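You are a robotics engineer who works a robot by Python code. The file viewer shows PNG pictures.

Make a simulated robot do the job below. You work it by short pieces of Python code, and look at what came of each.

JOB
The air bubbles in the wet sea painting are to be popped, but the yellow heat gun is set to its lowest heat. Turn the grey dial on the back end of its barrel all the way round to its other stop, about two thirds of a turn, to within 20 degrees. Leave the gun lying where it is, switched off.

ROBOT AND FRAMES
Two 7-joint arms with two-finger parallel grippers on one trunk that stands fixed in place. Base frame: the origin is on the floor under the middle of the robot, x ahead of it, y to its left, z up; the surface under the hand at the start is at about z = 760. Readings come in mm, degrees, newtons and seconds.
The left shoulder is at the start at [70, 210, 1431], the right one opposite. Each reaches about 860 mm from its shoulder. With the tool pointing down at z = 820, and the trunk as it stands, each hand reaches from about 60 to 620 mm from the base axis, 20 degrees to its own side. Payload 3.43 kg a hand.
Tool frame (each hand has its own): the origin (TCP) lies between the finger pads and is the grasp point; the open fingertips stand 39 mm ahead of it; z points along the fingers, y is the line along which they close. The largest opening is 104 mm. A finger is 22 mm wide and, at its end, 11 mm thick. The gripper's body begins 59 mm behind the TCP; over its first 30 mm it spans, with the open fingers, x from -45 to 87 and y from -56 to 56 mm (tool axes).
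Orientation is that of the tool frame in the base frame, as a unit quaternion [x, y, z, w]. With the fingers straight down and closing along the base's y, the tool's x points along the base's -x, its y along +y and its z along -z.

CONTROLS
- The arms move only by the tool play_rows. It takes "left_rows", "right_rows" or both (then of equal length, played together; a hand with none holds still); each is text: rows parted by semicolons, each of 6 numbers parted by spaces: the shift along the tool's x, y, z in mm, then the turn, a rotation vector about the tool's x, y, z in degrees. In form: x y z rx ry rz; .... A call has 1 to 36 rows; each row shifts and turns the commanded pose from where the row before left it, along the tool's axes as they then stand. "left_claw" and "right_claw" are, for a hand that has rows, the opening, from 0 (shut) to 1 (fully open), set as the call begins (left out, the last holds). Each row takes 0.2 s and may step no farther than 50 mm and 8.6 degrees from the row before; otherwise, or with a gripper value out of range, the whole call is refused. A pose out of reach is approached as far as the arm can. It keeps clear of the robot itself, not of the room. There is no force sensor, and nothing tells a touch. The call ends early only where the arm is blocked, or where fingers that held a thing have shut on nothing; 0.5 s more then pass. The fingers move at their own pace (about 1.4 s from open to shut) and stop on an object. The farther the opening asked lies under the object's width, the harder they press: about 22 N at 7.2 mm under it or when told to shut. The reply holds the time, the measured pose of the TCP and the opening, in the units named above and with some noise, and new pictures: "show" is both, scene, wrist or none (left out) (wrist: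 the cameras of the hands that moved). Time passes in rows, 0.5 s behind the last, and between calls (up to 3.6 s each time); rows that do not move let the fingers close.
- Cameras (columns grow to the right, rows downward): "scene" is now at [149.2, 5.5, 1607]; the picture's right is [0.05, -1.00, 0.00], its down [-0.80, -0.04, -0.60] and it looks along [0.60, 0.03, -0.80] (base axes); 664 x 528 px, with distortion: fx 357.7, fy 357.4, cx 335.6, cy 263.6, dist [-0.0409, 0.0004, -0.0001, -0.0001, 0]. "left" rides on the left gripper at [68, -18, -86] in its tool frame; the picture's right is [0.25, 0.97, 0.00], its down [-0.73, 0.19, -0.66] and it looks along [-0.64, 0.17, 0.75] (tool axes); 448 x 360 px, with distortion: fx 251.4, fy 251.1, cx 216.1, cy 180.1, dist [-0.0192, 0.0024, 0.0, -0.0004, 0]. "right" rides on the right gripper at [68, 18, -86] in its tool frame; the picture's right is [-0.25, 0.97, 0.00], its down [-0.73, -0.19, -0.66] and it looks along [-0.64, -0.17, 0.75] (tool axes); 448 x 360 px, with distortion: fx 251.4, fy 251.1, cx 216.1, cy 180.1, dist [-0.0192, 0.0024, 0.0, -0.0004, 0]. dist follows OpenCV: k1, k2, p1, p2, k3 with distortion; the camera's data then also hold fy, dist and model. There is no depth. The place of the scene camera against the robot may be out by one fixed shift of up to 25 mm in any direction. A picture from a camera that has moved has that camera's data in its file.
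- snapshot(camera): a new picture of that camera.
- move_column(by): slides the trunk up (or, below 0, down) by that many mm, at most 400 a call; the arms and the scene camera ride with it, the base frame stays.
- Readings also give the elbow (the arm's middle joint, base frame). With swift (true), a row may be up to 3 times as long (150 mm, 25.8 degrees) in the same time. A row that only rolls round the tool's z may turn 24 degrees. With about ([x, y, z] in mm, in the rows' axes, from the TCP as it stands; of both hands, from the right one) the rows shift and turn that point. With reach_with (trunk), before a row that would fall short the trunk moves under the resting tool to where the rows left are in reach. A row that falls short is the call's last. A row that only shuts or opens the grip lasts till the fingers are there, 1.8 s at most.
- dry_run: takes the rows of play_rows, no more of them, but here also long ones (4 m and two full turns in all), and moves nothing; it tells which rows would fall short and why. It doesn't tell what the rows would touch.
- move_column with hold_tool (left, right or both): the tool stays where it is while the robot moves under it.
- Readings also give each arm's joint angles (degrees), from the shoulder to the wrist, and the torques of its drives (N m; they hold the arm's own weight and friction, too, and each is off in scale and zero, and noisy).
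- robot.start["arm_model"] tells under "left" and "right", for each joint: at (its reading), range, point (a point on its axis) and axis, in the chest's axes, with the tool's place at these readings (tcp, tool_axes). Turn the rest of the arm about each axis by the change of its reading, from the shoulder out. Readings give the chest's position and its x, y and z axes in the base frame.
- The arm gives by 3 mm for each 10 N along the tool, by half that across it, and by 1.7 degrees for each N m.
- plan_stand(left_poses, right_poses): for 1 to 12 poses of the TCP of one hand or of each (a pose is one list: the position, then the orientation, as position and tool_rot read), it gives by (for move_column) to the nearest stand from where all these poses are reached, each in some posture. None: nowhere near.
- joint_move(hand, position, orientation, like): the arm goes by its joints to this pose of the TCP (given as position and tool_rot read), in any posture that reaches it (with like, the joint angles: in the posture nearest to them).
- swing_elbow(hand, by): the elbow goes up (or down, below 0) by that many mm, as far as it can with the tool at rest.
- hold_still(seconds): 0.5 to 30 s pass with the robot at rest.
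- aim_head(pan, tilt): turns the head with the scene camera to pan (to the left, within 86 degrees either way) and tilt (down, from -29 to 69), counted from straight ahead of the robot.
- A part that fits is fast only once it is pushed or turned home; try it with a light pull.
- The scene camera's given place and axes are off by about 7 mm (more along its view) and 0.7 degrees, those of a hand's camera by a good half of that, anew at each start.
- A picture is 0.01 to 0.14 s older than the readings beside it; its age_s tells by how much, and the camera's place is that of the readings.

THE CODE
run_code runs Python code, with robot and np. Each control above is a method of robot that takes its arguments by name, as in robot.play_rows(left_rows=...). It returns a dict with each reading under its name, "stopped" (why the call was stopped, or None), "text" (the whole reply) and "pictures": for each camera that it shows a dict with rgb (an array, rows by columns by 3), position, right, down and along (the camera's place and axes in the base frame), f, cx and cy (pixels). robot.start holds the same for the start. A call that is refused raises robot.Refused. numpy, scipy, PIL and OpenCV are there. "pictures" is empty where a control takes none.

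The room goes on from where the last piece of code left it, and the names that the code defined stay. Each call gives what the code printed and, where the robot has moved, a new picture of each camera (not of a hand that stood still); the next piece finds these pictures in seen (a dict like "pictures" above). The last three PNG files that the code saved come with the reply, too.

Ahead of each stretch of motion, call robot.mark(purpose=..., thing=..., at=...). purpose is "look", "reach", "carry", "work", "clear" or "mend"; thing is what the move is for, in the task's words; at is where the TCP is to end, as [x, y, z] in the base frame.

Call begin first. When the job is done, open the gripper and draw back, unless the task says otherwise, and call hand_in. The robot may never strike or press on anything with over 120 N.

Request:
begin()

```text
The code runs in /workdir/runs/start0.
time: 0.0
left_position: [466.1, 220.2, 964.4]
left_tool_rot: [-0.001, 1.0, 0.0, -0.002]
left_gripper_width: 103.9
left_joint angles: [11.7, 0.4, 1.3, 98.8, 0.4, -110.4, -1.7]
left_joint torques: [9.17, 0.16, 0.72, 7.06, 0.02, 0.02, 0.05]
left_elbow: [172.3, 212.2, 1087.8]
right_position: [470.8, -98.5, 993.5]
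right_tool_rot: [0.0, 1.0, 0.0, -0.002]
right_gripper_width: 103.9
right_joint angles: [16.2, -2.4, -18.7, 98.3, 7.1, -114.4, 12.2]
right_joint torques: [12.26, -2.41, 0.14, 5.0, -0.06, 0.02, -0.23]
right_elbow: [195.6, -187.9, 1098.9]
trunk travel left (down, up): [-925.0, 15.0]
chest position: [5.1, 0.5, 1429.8]
chest axes: [[1.0, -0.0002, -0.0031], [0.0002, 1.0, -0.0004], [0.0031, 0.0004, 1.0]]
head pan, tilt: [3.0, 52.8]
at 0 s; pictures: scene, right, left
```

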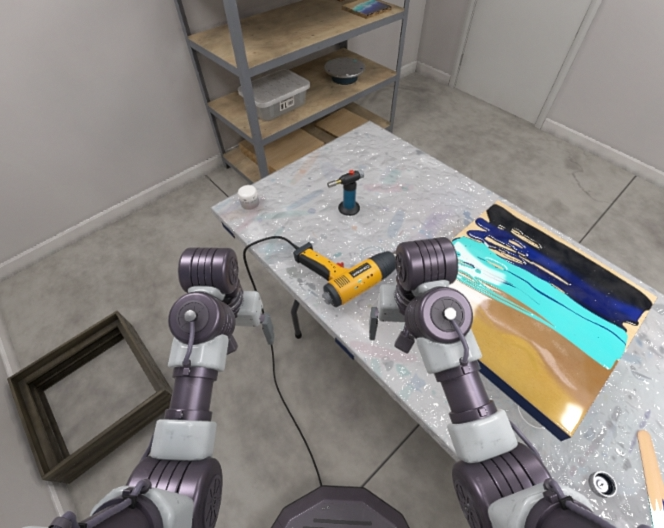

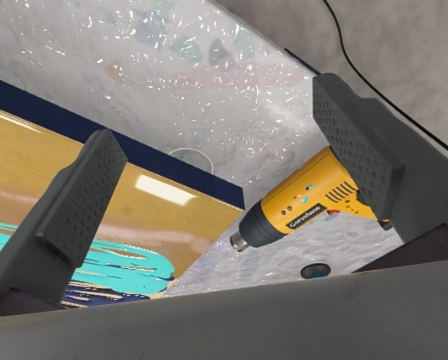

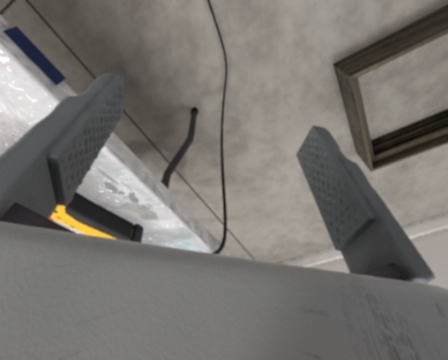

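```python
from PIL import Image
import cv2, json
S=robot.start
print(S.keys())
for k,p in S['pictures'].items():
    print(k,{a:(b if a!='rgb' else b.shape) for a,b in p.items()})
print(S['arm_model'])
def crop(p,box,name,s=6):
    im=Image.fromarray(p['rgb']).crop(box); im=im.resize((im.width*s,im.height*s),Image.BICUBIC); im.save(name)
crop(S['pictures']['scene'],(280,220,420,330),'a.png',7)
crop(S['pictures']['right'],(210,110,430,280),'b.png',4)
```

```text
dict_keys(['stopped', 'text', 'time', 'left_position', 'left_tool_rot', 'left_gripper_width', 'left_joint angles', 'left_joint torques', 'left_elbow', 'right_position', 'right_tool_rot', 'right_gripper_width', 'right_joint angles', 'right_joint torques', 'right_elbow', 'trunk travel left (down, up)', 'chest position', 'chest axes', 'head pan, tilt', 'pictures', 'arm_model'])
scene {'position': array([ 149.2,    5.5, 1607. ]), 'right': array([ 5.220e-02, -9.986e-01,  2.000e-04]), 'down': array([-0.7978, -0.0419, -0.6015]), 'along': array([ 0.6007,  0.0312, -0.7989]), 'f': 357.7, 'cx': 335.6, 'cy': 263.6, 'fy': 357.4, 'dist': array([-0.0409,  0.0004, -0.0001, -0.0001,  0.    ]), 'model': 'radial', 'age_s': 0.125, 'rgb': (528, 664, 3)}
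right {'position': array([ 402.6,  -79.5, 1080. ]), 'right': array([ 0.2529,  0.9675, -0.0019]), 'down': array([ 0.7302, -0.1896,  0.6563]), 'along': array([ 0.6347, -0.1673, -0.7545]), 'f': 251.4, 'cx': 216.1, 'cy': 180.1, 'fy': 251.1, 'dist': array([-0.0192,  0.0024,  0.    , -0.0004,  0.    ]), 'model': 'radial', 'age_s': 0.108, 'rgb': (360, 448, 3)}
left {'position': array([ 396.9,  201.6, 1051. ]), 'right': array([-2.530e-01,  9.674e-01,  6.000e-04]), 'down': array([0.7304, 0.1906, 0.656 ]), 'along': array([ 0.6345,  0.1664, -0.7548]), 'f': 251.4, 'cx': 216.1, 'cy': 180.1, 'fy': 251.1, 'dist': array([-0.0192,  0.0024,  0.    , -0.0004,  0.    ]), 'model': 'radial', 'age_s': 0.108, 'rgb': (360, 448, 3)}
{'left': {'at': [11.67, 0.4, 1.33, 98.81, 0.36, -110.37, -1.74], 'range': [[-66.0, 170.0], [-23.0, 147.0], [-147.0, 147.0], [2.0, 144.0], [-84.0, 84.0], [-115.0, 115.0], [-172.0, 172.0]], 'point': [[65.5, 138.3, 0.5], [65.5, 209.0, 0.5], [87.4, 209.8, -103.7], [168.1, 212.3, -340.8], [387.5, 217.5, -290.4], [458.3, 219.6, -263.6], [458.6, 219.6, -318.6]], 'axis': [[0.0, -1.0, -0.0004], [0.9787, -0.0001, 0.2054], [-0.2054, -0.0074, 0.9786], [0.0242, -0.9997, -0.0025], [-0.3529, -0.0109, 0.9356], [0.0301, -0.9995, -0.0003], [-0.0053, -0.0004, 1.0]], 'slides': [False, False, False, False, False, False, False], 'tcp': [459.4, 219.7, -463.1], 'tool_axes': [[-1.0, 0.0003, -0.0053], [0.0003, 1.0, 0.0004], [0.0053, 0.0004, -1.0]]}, 'right': {'at': [16.2, -2.41, -18.74, 98.26, 7.05, -114.41, 12.24], 'range': [[-66.0, 170.0], [-23.0, 147.0], [-147.0, 147.0], [2.0, 144.0], [-84.0, 84.0], [-115.0, 115.0], [-172.0, 172.0]], 'point': [[65.5, -139.4, 0.4], [65.5, -210.1, 0.4], [95.5, -205.5, -101.8], [193.0, -185.3, -331.6], [396.1, -113.1, -266.5], [463.4, -98.5, -234.8], [463.7, -98.5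, -289.8]], 'axis': [[0.0, -1.0, -0.0004], [-0.9594, 0.0001, -0.282], [0.2817, 0.0425, -0.9586], [0.3194, -0.9462, 0.052], [0.4087, 0.0881, -0.9084], [0.212, -0.9773, 0.0006], [0.0054, 0.0005, -1.0]], 'slides': [False, False, False, False, False, False, False], 'tcp': [464.4, -98.4, -434.3], 'tool_axes': [[-1.0, -0.0001, -0.0054], [-0.0001, 1.0, 0.0005], [0.0054, 0.0005, -1.0]]}}
at 0 s; pictures: a.png, b.png
```

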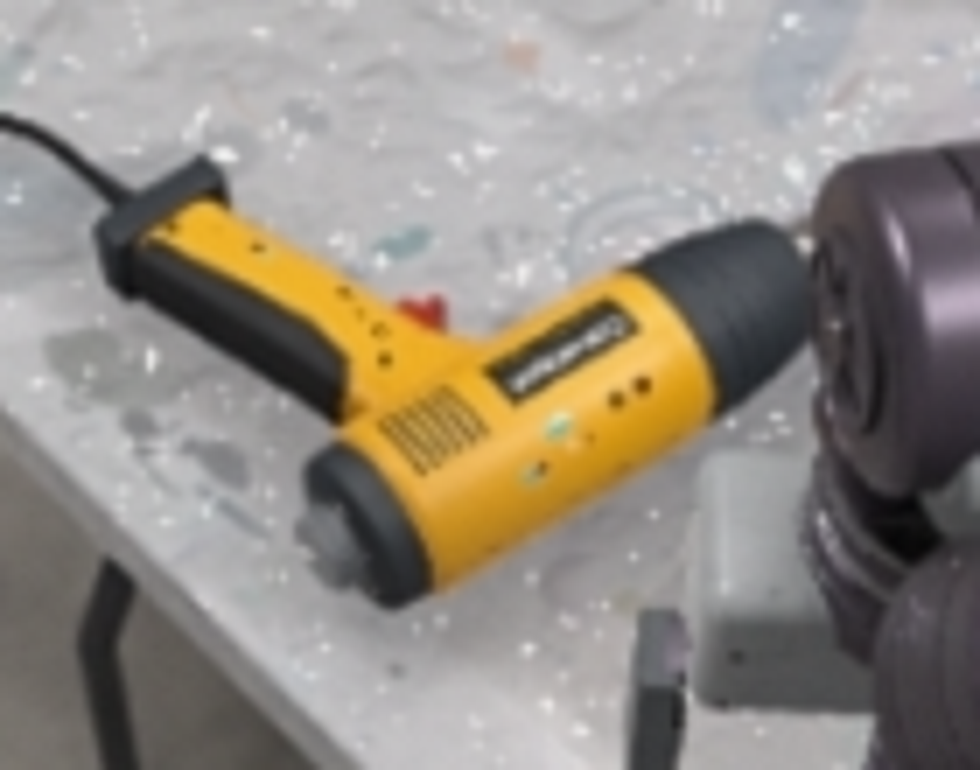

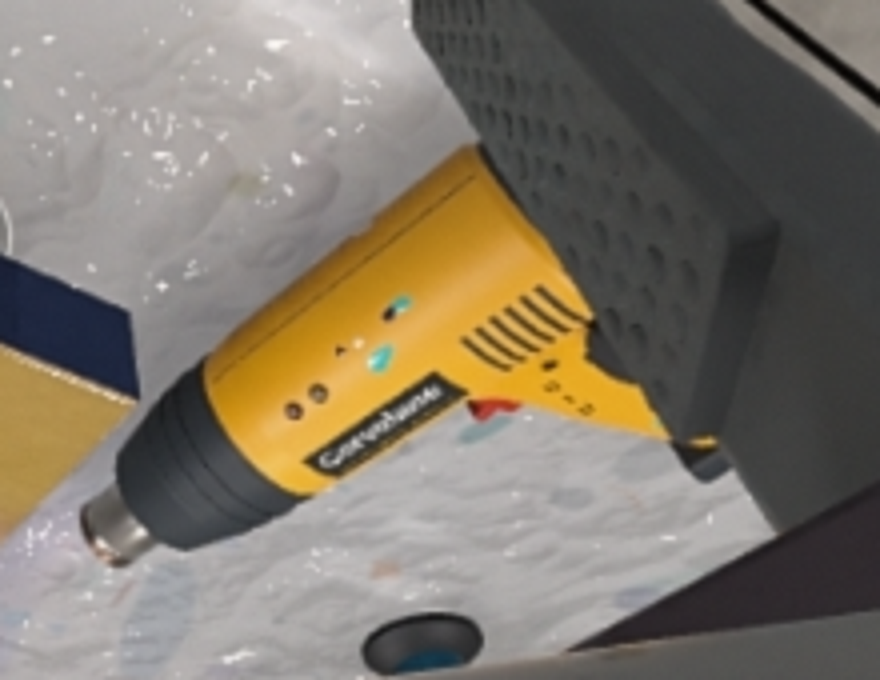

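```python
from scipy.spatial.transform import Rotation as Rot
np.set_printoptions(precision=2,suppress=True)
def KK(p): return np.array([[p['f'],0,p['cx']],[0,p.get('fy',p['f']),p['cy']],[0,0,1.]])
def RR(p): return np.array([p['right'],p['down'],p['along']]).T
def ray(p,uv):
    n=cv2.undistortPoints(np.array([[uv]],float),KK(p),np.array(p['dist'],float))[0,0]
    d=RR(p)@np.array([n[0],n[1],1]); return np.array(p['position'],float),d/np.linalg.norm(d)
def onz(p,uv,z):
    o,d=ray(p,uv); return o+d*(z-o[2])/d[2]
def proj(p,X):
    X=np.atleast_2d(X).astype(float); c=(X-p['position'])@RR(p)
    return cv2.projectPoints(c,np.zeros(3),np.zeros(3),KK(p),np.array(p['dist'],float))[0][:,0]
def tri(obs):
    A=np.zeros((3,3));b=np.zeros(3);rs=[ray(p,uv) for p,uv in obs]
    for o,d in rs:
        M=np.eye(3)-np.outer(d,d);A+=M;b+=M@o
    X=np.linalg.solve(A,b)
    return X,[round(float(np.linalg.norm(np.cross(X-o,d))),1) for o,d in rs]
def un(X,Y,x0,y0,s): return (x0+(X+.5)/s-.5,y0+(Y+.5)/s-.5)
P0=S['pictures']; sc=P0['scene']; rc=P0['right']; lc=P0['left']
for n,a,b in [('A',(643,385),(293,411)),('B',(617,400),(318,393)),('t1',(558,428),(380,358)),('t2',(535,472),(398,308)),('vent',(435,428),(522,327)),('h',(385,359),(549,364))]:
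    print(n,tri([(sc,un(*a,280,220,7)),(rc,un(*b,210,110,4))]))
for n,a,z in [('dial',(325,548),795),('cap',(365,525),795),('front',(690,350),795),('handle end',(160,225),785),('edge1',(0,385),760),('edge2',(385,768),760)]:
    print(n,onz(sc,un(*a,280,220,7),z))
print('nozzle',onz(rc,un(103,537,210,110,4),795))
for uv in [(211,207),(369,122),(450,460),(300,295)]: print(uv,onz(sc,uv,760))
crop(lc,(0,120,240,280),'c.png',4)
crop(sc,(190,150,480,400),'d.png',4)
```

```text
A (array([697.74, -58.01, 833.34]), [3.2, 3.2])
B (array([689.83, -48.32, 833.79]), [3.1, 3.1])
t1 (array([673.  , -26.55, 837.73]), [2.9, 2.9])
t2 (array([656.09, -18.68, 832.61]), [3.0, 3.0])
vent (array([667.32,  18.91, 841.16]), [3.4, 3.4])
h (array([714.85,  39.81, 817.99]), [3.0, 3.0])
dial [644.78  56.68 795.  ]
cap [655.81  42.16 795.  ]
front [745.02 -83.18 795.  ]
handle end [806.03 137.66 785.  ]
edge1 [737.75 198.73 760.  ]
edge2 [571.68  30.05 760.  ]
nozzle [ 809.86 -147.98  795.  ]
(211, 207) [1003.84  472.62  760.  ]
(369, 122) [1549.14  -64.18  760.  ]
(450, 460) [ 277.21 -231.21  760.  ]
(300, 295) [671.59 131.76 760.  ]
at 0 s; pictures: c.png, d.png
```

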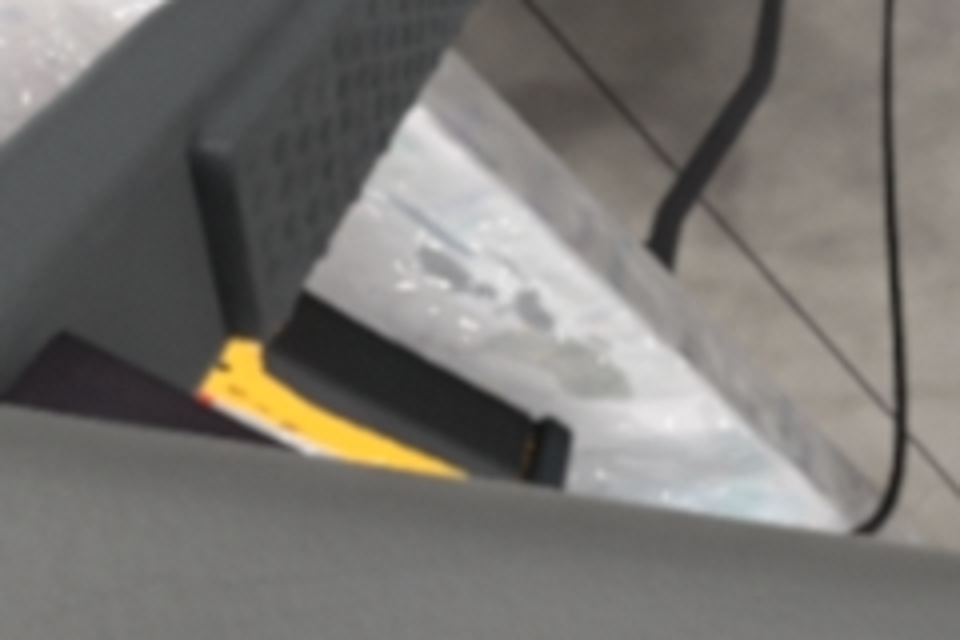

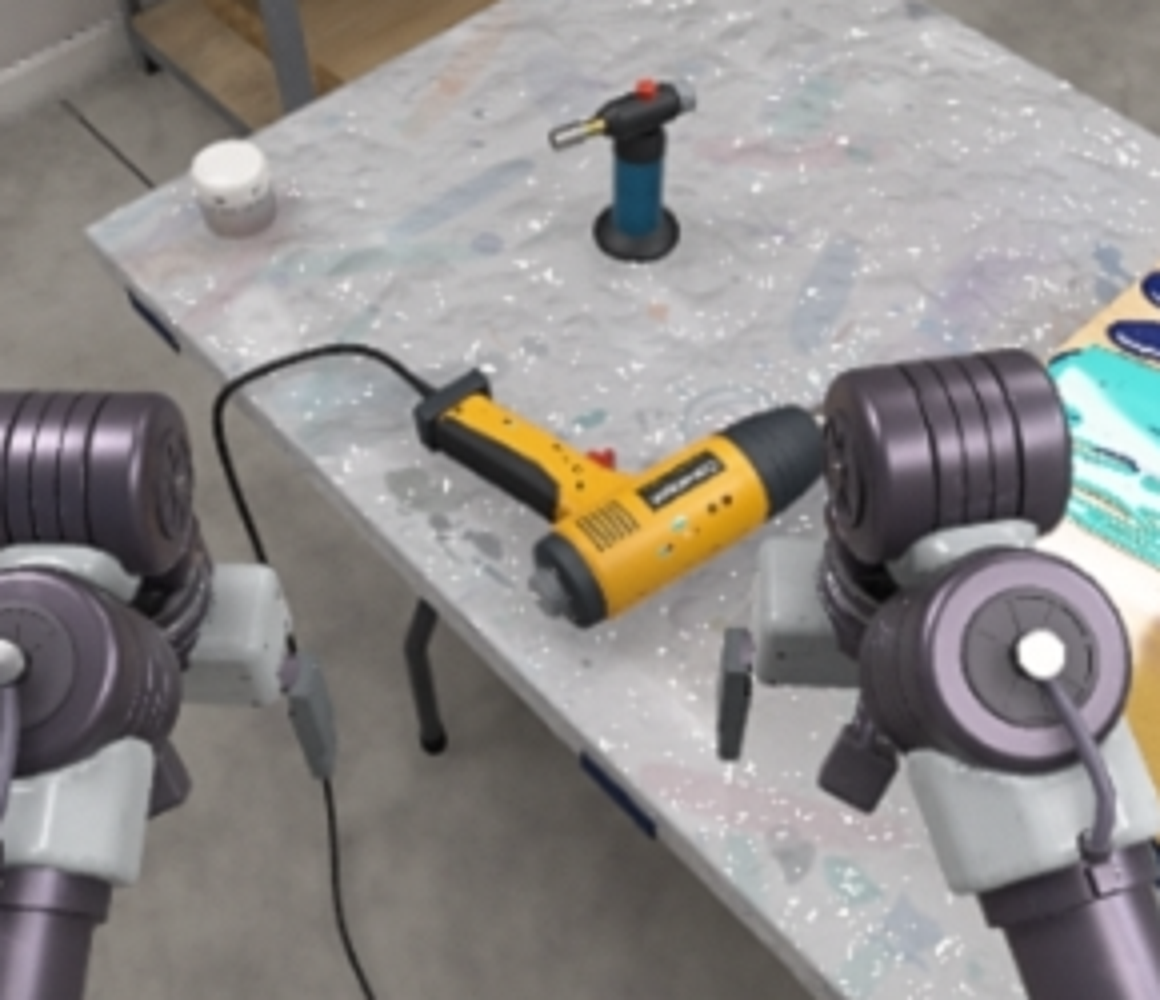

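```python
def toolR(az,roll,pitch=0):
    # roll 0: tool x (camera) down; positive roll = clockwise seen from behind
    a=np.radians(az);pt=np.radians(pitch)
    z=np.array([np.cos(a)*np.cos(pt),np.sin(a)*np.cos(pt),-np.sin(pt)])
    x=np.array([0,0,-1.]);x=x-z*(x@z);x/=np.linalg.norm(x);y=np.cross(z,x)
    return Rot.from_matrix(np.array([x,y,z]).T)*Rot.from_rotvec([0,0,np.radians(roll)])
AM=S['arm_model']
def fk(side,q,chest):
    m=AM[side];T=np.eye(4);pts=[]
    for i in range(7):
        ax=np.array(m['axis'][i]);ax=ax/np.linalg.norm(ax);pt=np.array(m['point'][i])
        pts.append(T[:3,:3]@pt+T[:3,3])
        R=Rot.from_rotvec(ax*np.radians(q[i]-m['at'][i])).as_matrix()
        M=np.eye(4);M[:3,:3]=R;M[:3,3]=pt-R@pt;T=T@M
    C=np.array(S['chest axes']).T
    p=T[:3,:3]@np.array(m['tcp'])+T[:3,3];R=T[:3,:3]@np.array(m['tool_axes']).T
    return C@p+chest,Rot.from_matrix(C@R),np.array(pts)@C.T+chest
from scipy.optimize import least_squares
def ik(side,p,R,chest,q0,w=0.02):
    rg=np.array(AM[side]['range']);q0=np.clip(q0,rg[:,0]+.01,rg[:,1]-.01)
    def f(q):
        a,b,_=fk(side,q,chest);return np.r_[a-p,np.degrees((b*R.inv()).as_rotvec())*3,w*(q-q0)]
    r=least_squares(f,q0,bounds=(rg[:,0],rg[:,1]));return r.x,np.linalg.norm(r.fun[:6])
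ch0=np.array(S['chest position'])
az=-52;D=np.array([640,55,798.]);u=toolR(az,0).apply([0,0,1])
poses=[list(D-u*d)+list(toolR(az,r).as_quat()) for d,r in [(120,-130),(28,-130),(28,0),(28,120)]]
print(robot.plan_stand(left_poses=[[float(v) for v in p] for p in poses])['text'])
for dz in [-120,-150,-180,-200,-250,-300]:
    for d in (130,28):
        q,e=ik('left',D-u*d,toolR(az,0),ch0+[0,0,dz],np.array([20,10,0,50,0,0,0.]))
        print(dz,d,q,round(e,1),fk('left',q,ch0+[0,0,dz])[2][3])
```

```text
by: -400.0
-120 130 [ 26.51  22.15 -43.49  33.48 -24.17  56.62  13.97] 0.0 [ 240.69  324.   1018.47]
-120 28 [ 37.58   6.18 -59.26  10.77  -0.18  60.49  34.44] 8.1 [ 299.98  221.83 1037.47]
-150 130 [ 21.67  24.64 -30.74  46.23 -35.34  45.63   7.92] 0.0 [216.46 343.45 983.67]
-150 28 [ 35.05  12.63 -45.59  26.65 -21.66  51.05  16.24] 0.1 [ 289.79  265.96 1004.67]
-180 130 [ 17.59  25.44 -21.74  56.76 -40.42  37.02   7.99] 0.0 [195.88 351.86 948.23]
-180 28 [ 30.28  15.23 -30.74  40.35 -34.99  38.03   7.16] 0.0 [267.99 287.76 963.74]
-200 130 [ 15.5   25.88 -17.93  63.1  -41.67  32.6   10.01] 0.0 [184.95 356.05 925.91]
-200 28 [ 27.6   15.7  -24.28  47.85 -38.94  31.25   6.29] 0.0 [255.15 293.52 936.89]
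-250 130 [ 12.26  27.32 -12.53  76.63 -42.16  24.38  17.22] 0.0 [167.24 366.62 875.05]
-250 28 [ 23.53  16.69 -16.94  63.53 -41.64  19.85  11.35] 0.0 [234.11 302.96 877.41]
-300 130 [ 11.14  29.22  -9.71  87.5  -41.78  18.17  25.12] 0.0 [160.37 378.32 829.23]
-300 28 [ 22.26  17.97 -14.25  75.42 -42.13  12.15  18.58] 0.0 [226.7  311.93 826.4 ]
at 0 s; pictures: scene
```

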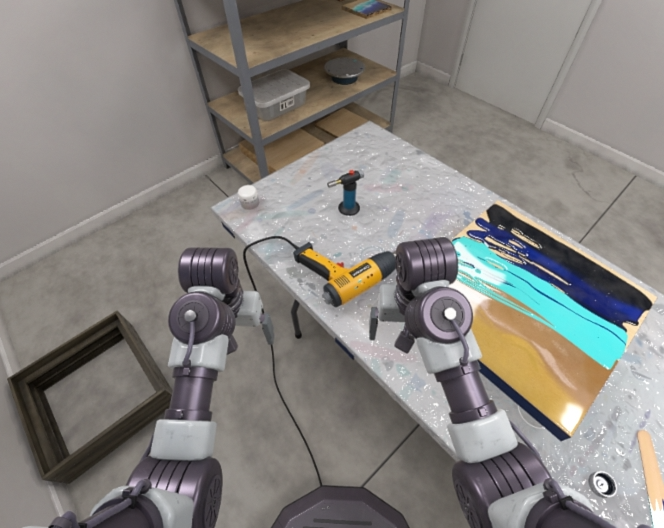

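```python
def pose(r,side): return np.array(r[side+'_position'],float),Rot.from_quat(r[side+'_tool_rot'])
def ease(n):
    v=np.minimum(np.minimum(np.arange(1,n+1),np.arange(n,0,-1))/2.5,1.);return np.r_[0,np.cumsum(v)/v.sum()]
def path(a,b,n):
    rv=(a[1].inv()*b[1]).as_rotvec()
    return [(a[0]+(b[0]-a[0])*s,a[1]*Rot.from_rotvec(rv*s)) for s in ease(n)]
def rows(ps):
    out=[]
    for a,b in zip(ps[:-1],ps[1:]):
        out.append(np.r_[a[1].inv().apply(b[0]-a[0]),np.degrees((a[1].inv()*b[1]).as_rotvec())])
    out=np.array(out);print('max step',np.linalg.norm(out[:,:3],axis=1).max().round(1),np.linalg.norm(out[:,3:],axis=1).max().round(1))
    return '; '.join(' '.join('%.3f'%v for v in r) for r in out)
DZ=np.array([0,0,200.])
L1=(D-u*160+DZ,toolR(az,0))
R1=(np.array([520,-115,945.])+DZ,toolR(28,0,62))
lp=path(pose(S,'left'),L1,16);rp=path(pose(S,'right'),R1,16)
for side,pp in (('left',lp),('right',rp)):
    q=np.array(S[side+'_joint angles'])
    for i,(p,R) in enumerate(pp):
        q,e=ik(side,p,R,ch0,q)
        if i%4==0: print(side,i,p,q,round(e,1),fk(side,q,ch0)[2][3])
lr,rr=rows(lp),rows(rp)
print(robot.dry_run(left_rows=lr,right_rows=rr)['text'])
def handcam(side,P):
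    s=1 if side=='left' else -1
    c=dict(lc if side=='left' else rc)
    c['position']=P[0]+P[1].apply([68,-18*s,-86]);c['right']=P[1].apply([.25*s,.97,0]);c['down']=P[1].apply([-.73,.19*s,-.66]);c['along']=P[1].apply([-.64,.17*s,.75]);return c
print(proj(handcam('right',(R1[0]-DZ,R1[1])),[D,[806,137,785],[810,-148,795]]))
print(proj(handcam('left',(L1[0]-DZ,L1[1])),[D,[806,137,785]]))
# painting corner height
print(onz(rc,(244,209),830),onz(rc,(244,209),860))
```

```text
left 0 [466.1 220.2 964.4] [  12.3     0.44    1.31   97.8     0.42 -110.35   -1.65] 0.0 [ 175.92  212.88 1089.53]
left 4 [482.85 211.51 971.87] [  9.03 -14.04  21.24 105.51  -2.69 -96.23 -27.83] 0.0 [ 153.08  133.97 1091.6 ]
left 8 [503.8  200.64 981.2 ] [  27.68  -23.     43.73   96.63   84.    -99.58 -144.18] 0.6 [ 245.74   89.96 1143.51]
left 12 [524.74 189.77 990.53] [  39.94  -21.57   74.85   82.92   68.27 -115.   -167.36] 0.0 [ 295.68  106.07 1173.71]
left 16 [541.49 181.08 998.  ] [  54.55  -15.22  119.64   70.18   -0.07 -115.   -140.68] 8.4 [ 346.82  141.66 1215.17]
right 0 [470.8 -98.5 993.5] [  16.69   -2.6   -18.44   97.36    7.08 -114.4    11.93] 0.0 [ 199.92 -183.96 1098.86]
right 4 [ 481.73 -102.17 1027.17] [  16.67   -2.72  -16.55  103.95    5.41 -114.69    5.83] 0.0 [ 200.08 -184.13 1098.91]
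right 8 [ 495.4  -106.75 1069.25] [  17.18   -4.14  -12.82  110.8     4.13 -114.63   -3.89] 0.0 [ 203.28 -177.26 1100.79]
right 12 [ 509.07 -111.33 1111.33] [  18.5    -7.07   -7.75  116.12    4.11 -114.49  -16.21] 0.0 [ 210.76 -161.88 1105.79]
right 16 [ 520. -115. 1145.] [  20.47  -10.38   -2.86  119.26    5.19 -114.67  -27.86] 0.0 [ 221.01 -144.18 1113.57]
max step 6.3 7.0
max step 11.1 2.7
left hand would fall short: row 5, 6, 7, 8, 9, 10, 11, 12, 13, 14, 15 (row 5: the arm would meet the robot's body; short by 3.0 mm and 4.0 degrees; another posture of the arm reaches the last pose; with reach_with the robot looks for a place from which the rows are in reach)
[[305.8  105.28]
 [291.34 157.57]
 [140.15 161.57]]
[[216.58  61.83]
 [374.58  83.85]]
[ 677.54 -109.57  830.  ] [ 644.55 -105.96  860.  ]
at 0 s; pictures: scene
```

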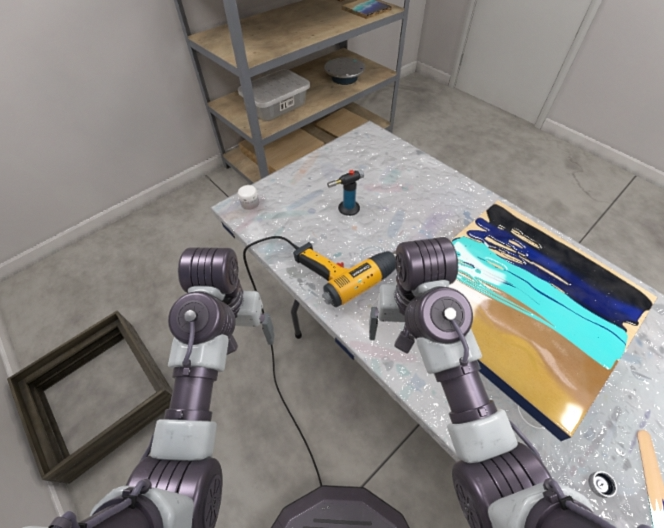

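```python
q0=np.array(S['left_joint angles'])
qL,e=ik('left',*L1,ch0,np.array([13,25,-15,65,-40,30,10.]));print(qL,e)
n=22
pp=[fk('left',q0+(qL-q0)*np.array([s,s2,s2,s,s2,s,s2]),ch0)[:2] for s in ease(n) for s2 in [np.clip((s-.1)/.9,0,1)**1.3]]
a=pose(S,'left');dp=a[0]-pp[0][0];dr=(a[1]*pp[0][1].inv()).as_rotvec()
lp=[(p+dp*(1-s),Rot.from_rotvec(dr*(1-s))*R) for (p,R),s in zip(pp,ease(n))]
for p,R in lp[::2]: print(p,R.apply([0,0,1]))
# keep the orientations, but go straight with the TCP
lp2=[(a[0]+(L1[0]-a[0])*s,R) for (p,R),s in zip(lp,ease(n))]
R1=(np.array([525,-115,950.])+DZ,toolR(30,0,56))
rp=path(pose(S,'right'),R1,n)
rr=rows(rp)
for c in (lp,lp2):
    print(robot.dry_run(left_rows=rows(c),right_rows=rr)['text'])
q=q0
for i,(p,R) in enumerate(lp2):
    q,e=ik('left',p,R,ch0,q)
    if i%2==0: print(i,q,round(e,1),fk('left',q,ch0)[2][3])
```

```text
[ 12.39  28.38 -15.6   65.46 -43.12  34.05  10.12] 0.0012471196260415507
[466.1 220.2 964.4] [-0. -0. -1.]
[491.41 220.98 956.11] [ 0.11  0.   -0.99]
[532.07 225.26 948.05] [ 0.3   0.02 -0.95]
[569.2  230.17 946.59] [ 0.47  0.03 -0.88]
[600.19 229.24 949.87] [ 0.63  0.   -0.78]
[622.41 221.76 955.8 ] [ 0.75 -0.07 -0.66]
[633.66 209.17 962.53] [ 0.82 -0.18 -0.54]
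[632.65 194.4  968.99] [ 0.85 -0.33 -0.42]
[619.34 181.28 975.13] [ 0.83 -0.48 -0.3 ]
[595.19 173.72 981.89] [ 0.76 -0.62 -0.19]
[563.05 175.04 990.85] [ 0.67 -0.74 -0.07]
[541.49 181.08 998.  ] [ 0.62 -0.79 -0.  ]
max step 8.2 2.2
max step 21.2 5.9
every row is in reach
max step 4.5 5.9
every row is in reach
0 [  12.3     0.44    1.31   97.8     0.42 -110.35   -1.65] 0.0 [ 175.92  212.88 1089.53]
2 [   9.45    0.38    0.86  101.75    0.46 -104.85   -1.21] 0.0 [ 158.87  212.28 1084.71]
4 [  4.61   1.63  -1.48 106.94   0.18 -94.2    0.23] 0.0 [ 129.39  218.77 1078.61]
6 [  0.06   5.1   -5.54 110.2    0.13 -81.85   1.53] 0.0 [ 101.25  238.14 1076.08]
8 [ -4.05   7.23  -6.64 111.43  -1.32 -68.09   0.38] 0.0 [  75.79  250.69 1076.04]
10 [ -7.15   9.17  -4.75 110.57  -8.66 -53.43   2.01] 0.0 [  56.94  263.6  1078.01]
12 [ -8.46  12.79  -3.48 107.59 -15.91 -38.16   4.77] 0.0 [  49.6   286.29 1082.62]
14 [ -7.8   16.76  -2.68 102.51 -22.58 -22.63   6.98] 0.0 [  54.47  310.54 1088.62]
16 [ -5.05  20.45  -2.69  95.26 -29.21  -7.17   8.39] 0.0 [  71.54  332.21 1095.41]
18 [ -0.14  23.53  -4.1   85.66 -36.11   8.     8.81] 0.0 [ 100.16  349.23 1103.48]
20 [  6.97  25.86  -7.87  73.33 -43.26  23.09   8.06] 0.0 [ 139.52  360.63 1114.68]
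22 [ 12.41  26.87 -12.    64.29 -47.46  32.57   7.03] 0.0 [ 168.34  364.32 1124.22]
at 0 s; pictures: scene
```

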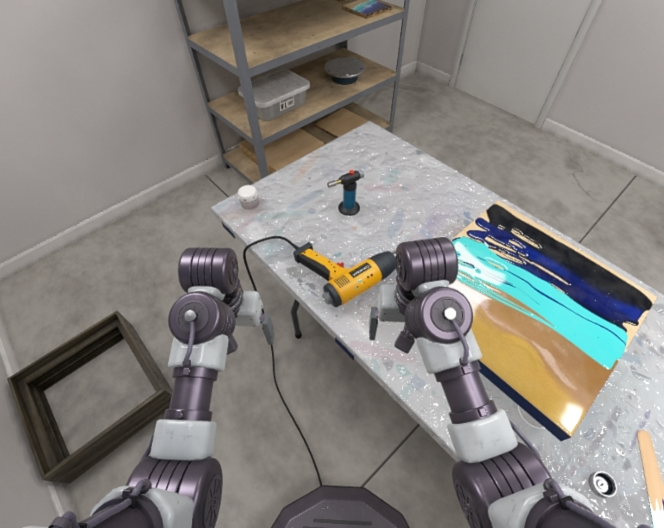

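```python
robot.mark(purpose='reach',thing='grey dial on the heat gun',at=[float(v) for v in (L1[0]-DZ)])
r1=robot.play_rows(left_rows=rows(lp2),right_rows=rr,show='both')
print(r1['text'])
```

```text
max step 4.5 5.9
time: 5.6
left_position: [540.1, 179.5, 998.1]
left_tool_rot: [0.312, 0.636, -0.308, 0.635]
left_gripper_width: 103.9
left_joint angles: [11.5, 26.4, -10.3, 65.6, -48.6, 31.4, 6.3]
left_joint torques: [8.52, 4.52, 5.31, 6.38, 0.32, 1.36, 0.06]
left_elbow: [164.4, 360.7, 1123.6]
right_position: [523.9, -116.3, 1151.4]
right_tool_rot: [-0.249, 0.923, 0.074, 0.284]
right_gripper_width: 103.9
right_joint angles: [18.8, -8.3, -6.0, 122.0, 19.7, -110.8, -40.2]
right_joint torques: [11.45, -1.63, -1.08, 3.66, -0.31, 0.52, -0.21]
right_elbow: [210.1, -153.4, 1108.3]
left joints allow a turn about the tool's z of: [270.0, -190.0]
right joints allow a turn about the tool's z of: [220.0, -10.0]
trunk travel left (down, up): [-925.0, 15.0]
chest position: [4.6, 0.6, 1431.1]
chest axes: [[1.0, 0.0, -0.003], [0.0, 1.0, -0.001], [0.003, 0.001, 1.0]]
head pan, tilt: [3.0, 52.8]
at 6 s; pictures: scene, right, left
```

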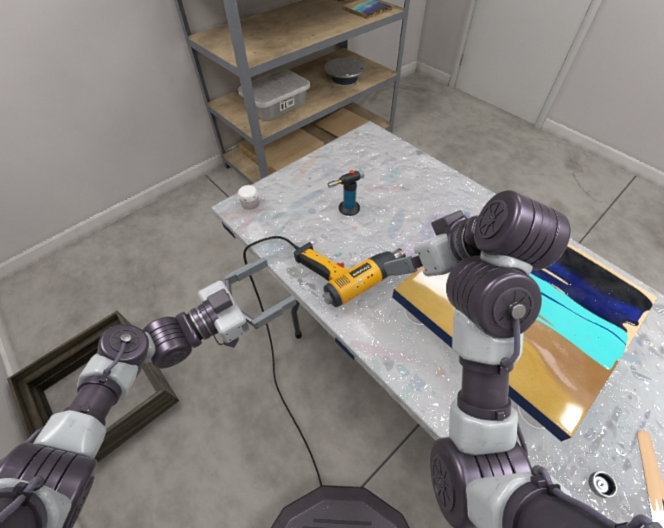

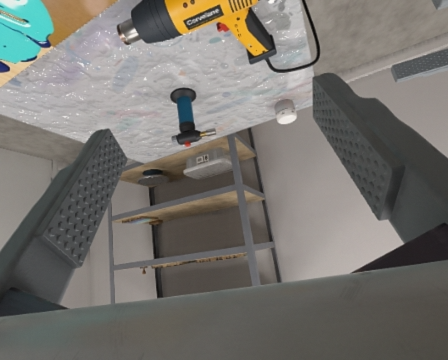

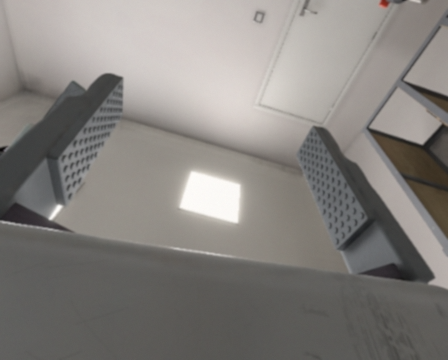

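```python
P1=dict(seen)
print('painting corner',tri([(P1['scene'],(393.5,289.5)),(rc,(244,209.5))]))
print('nozzle',tri([(P1['scene'],(402,253)),(rc,un(100,537,210,110,4)),(P1['right'],(121,34))]))
print('torch base',tri([(P1['scene'],(349,208)),(rc,(315.5,271)),(P1['right'],(183,96))]))
for uv in [(103,146),(160,200),(213,252)]: print(onz(lc,uv,760))
crop(P1['scene'],(170,230,450,370),'a.png',4)
```

```text
painting corner (array([ 625.23, -106.59,  879.13]), [2.8, 2.8])
nozzle (array([ 802.  , -150.54,  797.92]), [4.0, 2.9, 5.6])
torch base (array([1020.22,    8.4 ,  759.93]), [2.6, 4.0, 3.7])
[620.59  99.48 760.  ]
[706.96 187.31 760.  ]
[831.9 309.  760. ]
at 6 s; pictures: a.png
```

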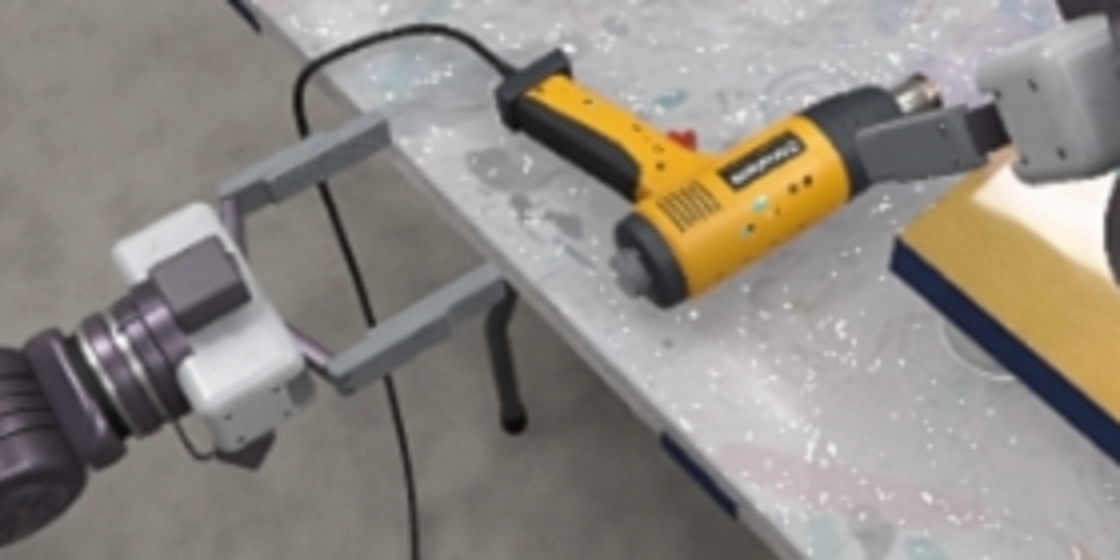

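```python
robot.mark(purpose='reach',thing='grey dial on the heat gun',at=[540.,180.,818.])
r2=robot.move_column(by=-180)
print(r2['text'])
```

```text
time: 8.4
left_position: [539.0, 181.1, 818.9]
left_tool_rot: [0.312, 0.635, -0.309, 0.635]
left_gripper_width: 103.9
left_joint angles: [11.4, 26.3, -9.8, 65.7, -49.1, 31.1, 6.1]
left_joint torques: [8.92, 4.49, 4.86, 5.97, 0.36, 1.48, 0.02]
left_elbow: [162.3, 361.1, 943.5]
right_position: [522.7, -115.0, 971.3]
right_tool_rot: [-0.249, 0.923, 0.074, 0.285]
right_gripper_width: 103.9
right_joint angles: [18.9, -8.2, -6.1, 122.0, 19.8, -110.9, -40.1]
right_joint torques: [11.63, -2.36, -0.75, 3.26, -0.29, 0.63, -0.22]
right_elbow: [212.9, -156.9, 928.2]
trunk travel left (down, up): [-745.0, 195.0]
chest position: [3.7, 1.3, 1250.6]
chest axes: [[1.0, 0.0, -0.0028], [0.0, 1.0, -0.001], [0.0028, 0.001, 1.0]]
head pan, tilt: [3.0, 52.8]
at 8 s; pictures: scene, right, left
```

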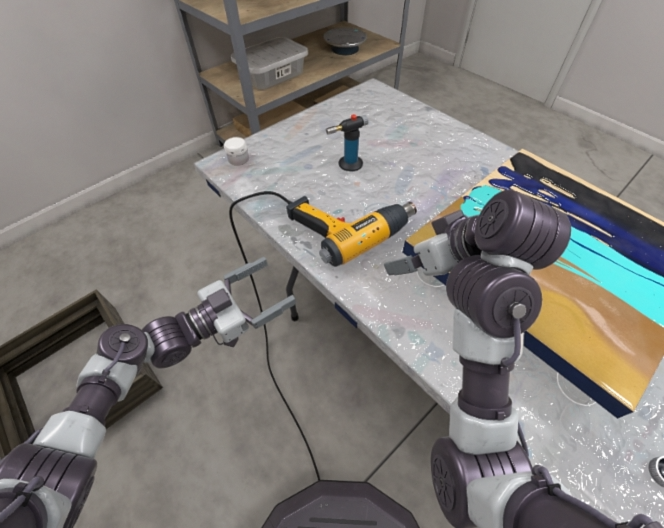

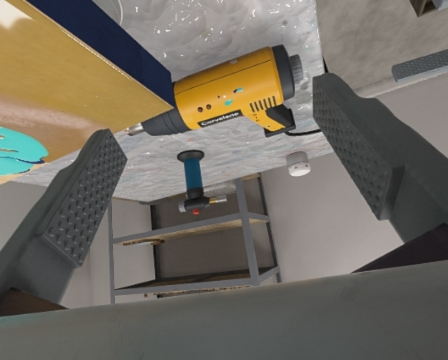

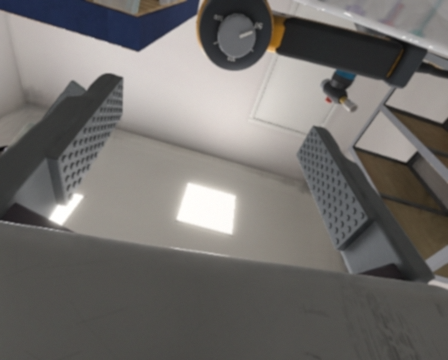

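```python
def avg(cam,n=6):
    ps=[robot.snapshot(camera=cam)['pictures'][cam] for _ in range(n)]
    p=dict(ps[-1]);p['rgb']=np.mean([q['rgb'].astype(float) for q in ps],0).round().astype(np.uint8)
    for k in ('position','right','down','along'): p[k]=np.mean([q[k] for q in ps],0)
    return p
P2={c:avg(c) for c in ('left','right','scene')}
def crop(p,box,name,s=6,g=1.0,pts=None):
    a=(255*(p['rgb']/255.)**g).astype(np.uint8)
    im=Image.fromarray(a).crop(box); im=np.array(im.resize((im.width*s,im.height*s),Image.BICUBIC))
    if pts is not None:
        for uv in pts: cv2.circle(im,(int(round((uv[0]-box[0]+.5)*s-.5)),int(round((uv[1]-box[1]+.5)*s-.5))),2,(255,0,0),-1)
    Image.fromarray(im).save(name)
crop(P2['left'],(185,0,295,80),'a.png',10,.6)
crop(P2['right'],(240,30,330,120),'b.png',10,.8)
crop(P2['scene'],(280,190,425,280),'c.png',8,.8)
for c in P2: print(c,P2[c]['position'])
```

```text
left [471.3 237.1 751.6]
right [ 423.5 -152.4 1003.7]
scene [ 148.3    6.4 1427.3]
at 8 s; pictures: a.png, b.png, c.png
```

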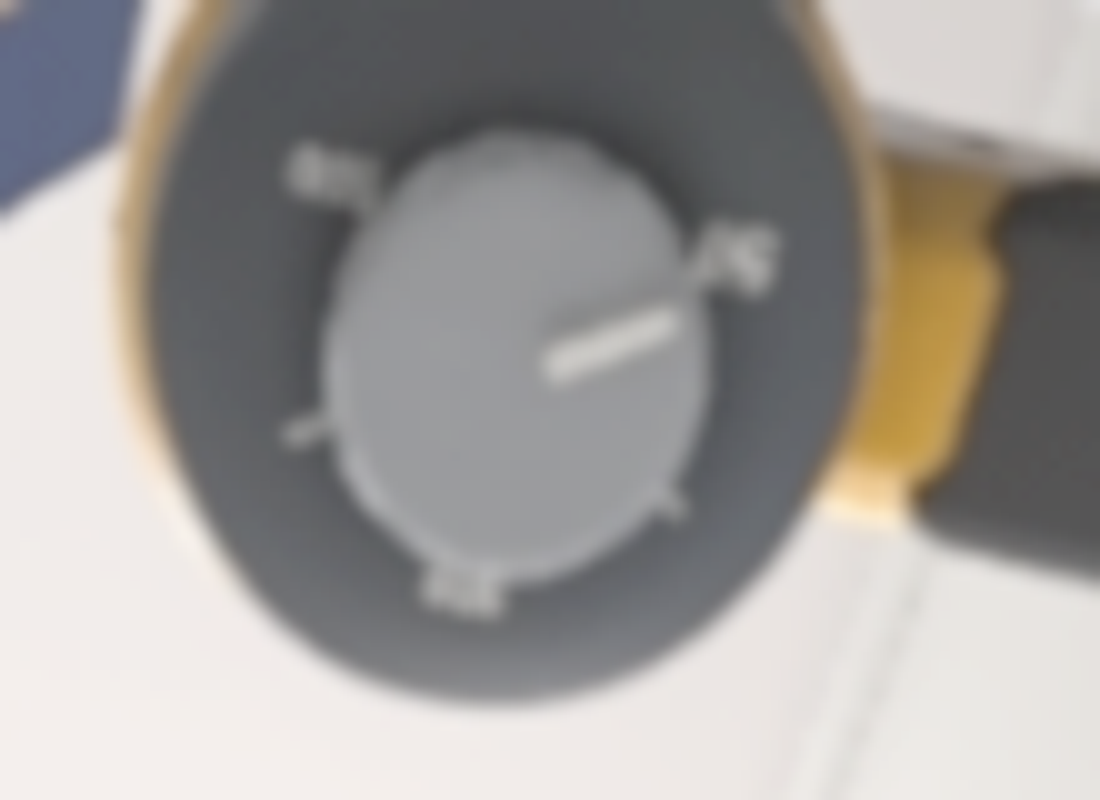

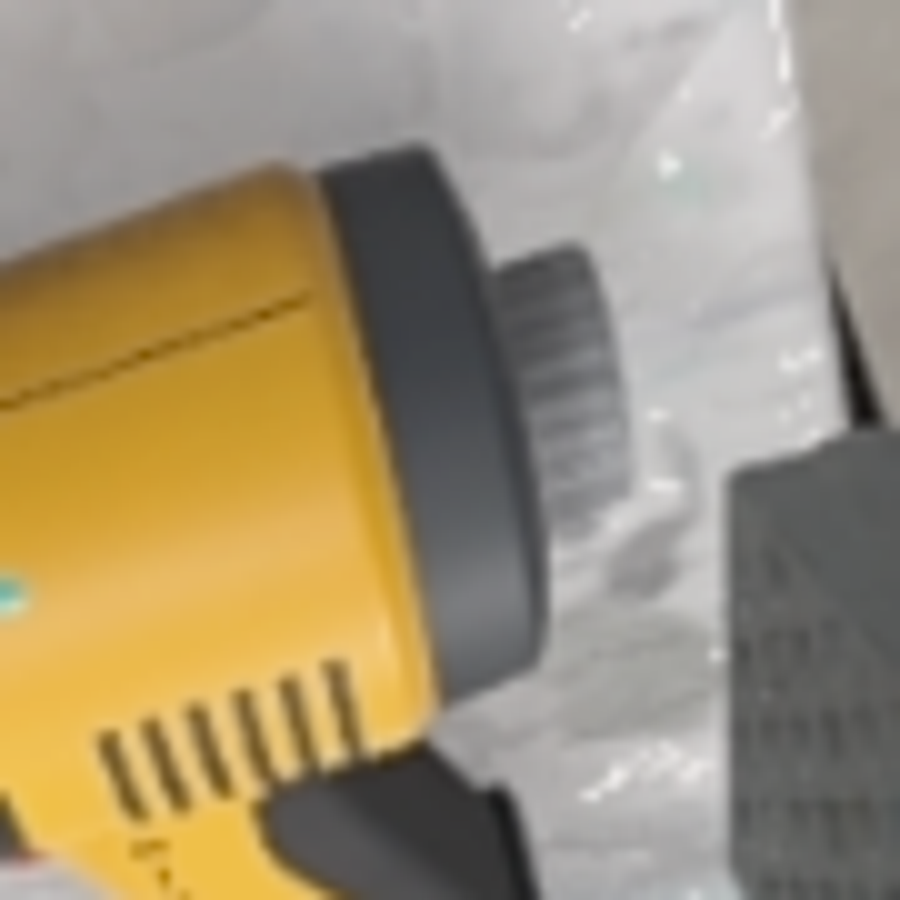

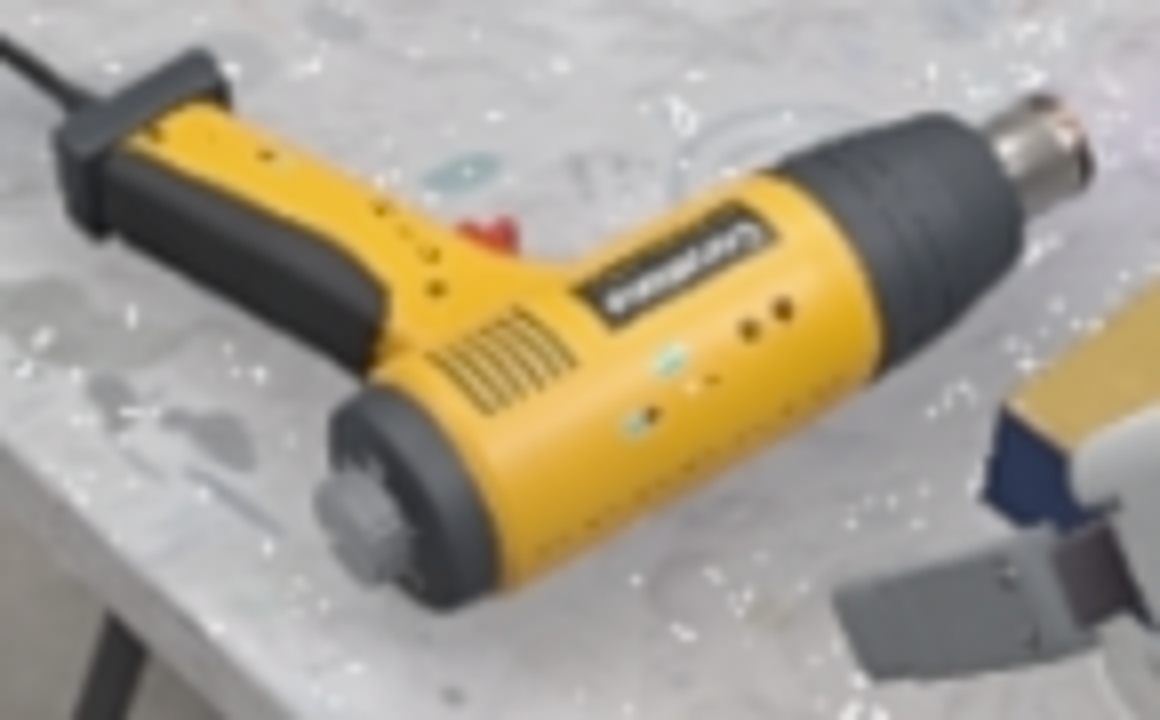

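```python
oL=(P2['left'],un(520,378,185,0,10));oR=(P2['right'],un(610,385,240,30,10));oS=(P2['scene'],un(350,532,280,190,8))
print('face LR',tri([oL,oR]),'LS',tri([oL,oS]),'all',tri([oL,oR,oS]))
# same-camera stereo of the right camera
for n,a,b in [('A',(293,411),(200.3,109.3)),('B',(318,393),(208.5,106.5)),('t1',(380,358),(228,102))]:
    print(n,tri([(rc,un(*a,210,110,4)),(P2['right'],b)]))
# seam line from the two right views and its direction if level
def plane(p,a,b):
    o,d1=ray(p,a);_,d2=ray(p,b);n=np.cross(d1,d2);return o,n/np.linalg.norm(n)
pl1=plane(rc,un(215,384,210,110,4),un(472,177,210,110,4))
crop(P2['right'],(120,30,330,150),'b.png',6,.8)
F=tri([oL,oR])[0]
def rect(p,C,azz,name=None,half=45,s=10,g=.6):
    # upright view from behind the gun
    R=toolR(azz,0);up=-R.apply([1,0,0]);rt=np.cross(R.apply([0,0,1]),up)
    t=(np.arange(2*half*s)+.5)/s-half;X,Y=np.meshgrid(t,-t)
    uv=proj(p,C+X.reshape(-1,1)*rt+Y.reshape(-1,1)*up).reshape(len(t),len(t),2).astype(np.float32)
    im=cv2.remap((255*(p['rgb']/255.)**g).astype(np.uint8),uv[...,0],uv[...,1],cv2.INTER_CUBIC)
    cv2.circle(im,(half*s,half*s),2,(255,0,0),-1)
    if name: Image.fromarray(im).save(name)
    return im
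rect(P2['left'],F+u*12,az,'a.png')
d=np.cross(pl1[1],[0,0,1]);print('seam az',np.degrees(np.arctan(d[1]/d[0])))
for p,a,b in [(P2['scene'],un(350,532,280,190,8),un(1065,143,280,190,8)),(P1['scene'],un(626,274,170,230,4),un(930,92,170,230,4))]:
    d=onz(p,b,798)-onz(p,a,798);print(onz(p,a,798),np.degrees(np.arctan2(d[1],d[0])),np.linalg.norm(d))
crop(P2['left'],(0,50,448,300),'c.png',3,.7)
```

```text
face LR (array([641.24,  65.9 , 793.09]), [0.2, 0.2]) LS (array([645.58,  60.41, 793.94]), [1.1, 1.1]) all (array([642.51,  62.66, 794.25]), [1.6, 3.2, 3.4])
A (array([716.77, -53.23, 814.73]), [0.6, 0.6])
B (array([710.27, -42.91, 813.6 ]), [0.4, 0.4])
t1 (array([696.42, -19.05, 813.82]), [0.3, 0.3])
seam az -50.83091513222913
[641.4   59.32 798.  ] -51.84559842596298 270.0352914132198
[642.43  56.81 798.  ] -51.72979276260847 267.31673346057846
at 8 s; pictures: b.png, a.png, c.png
```

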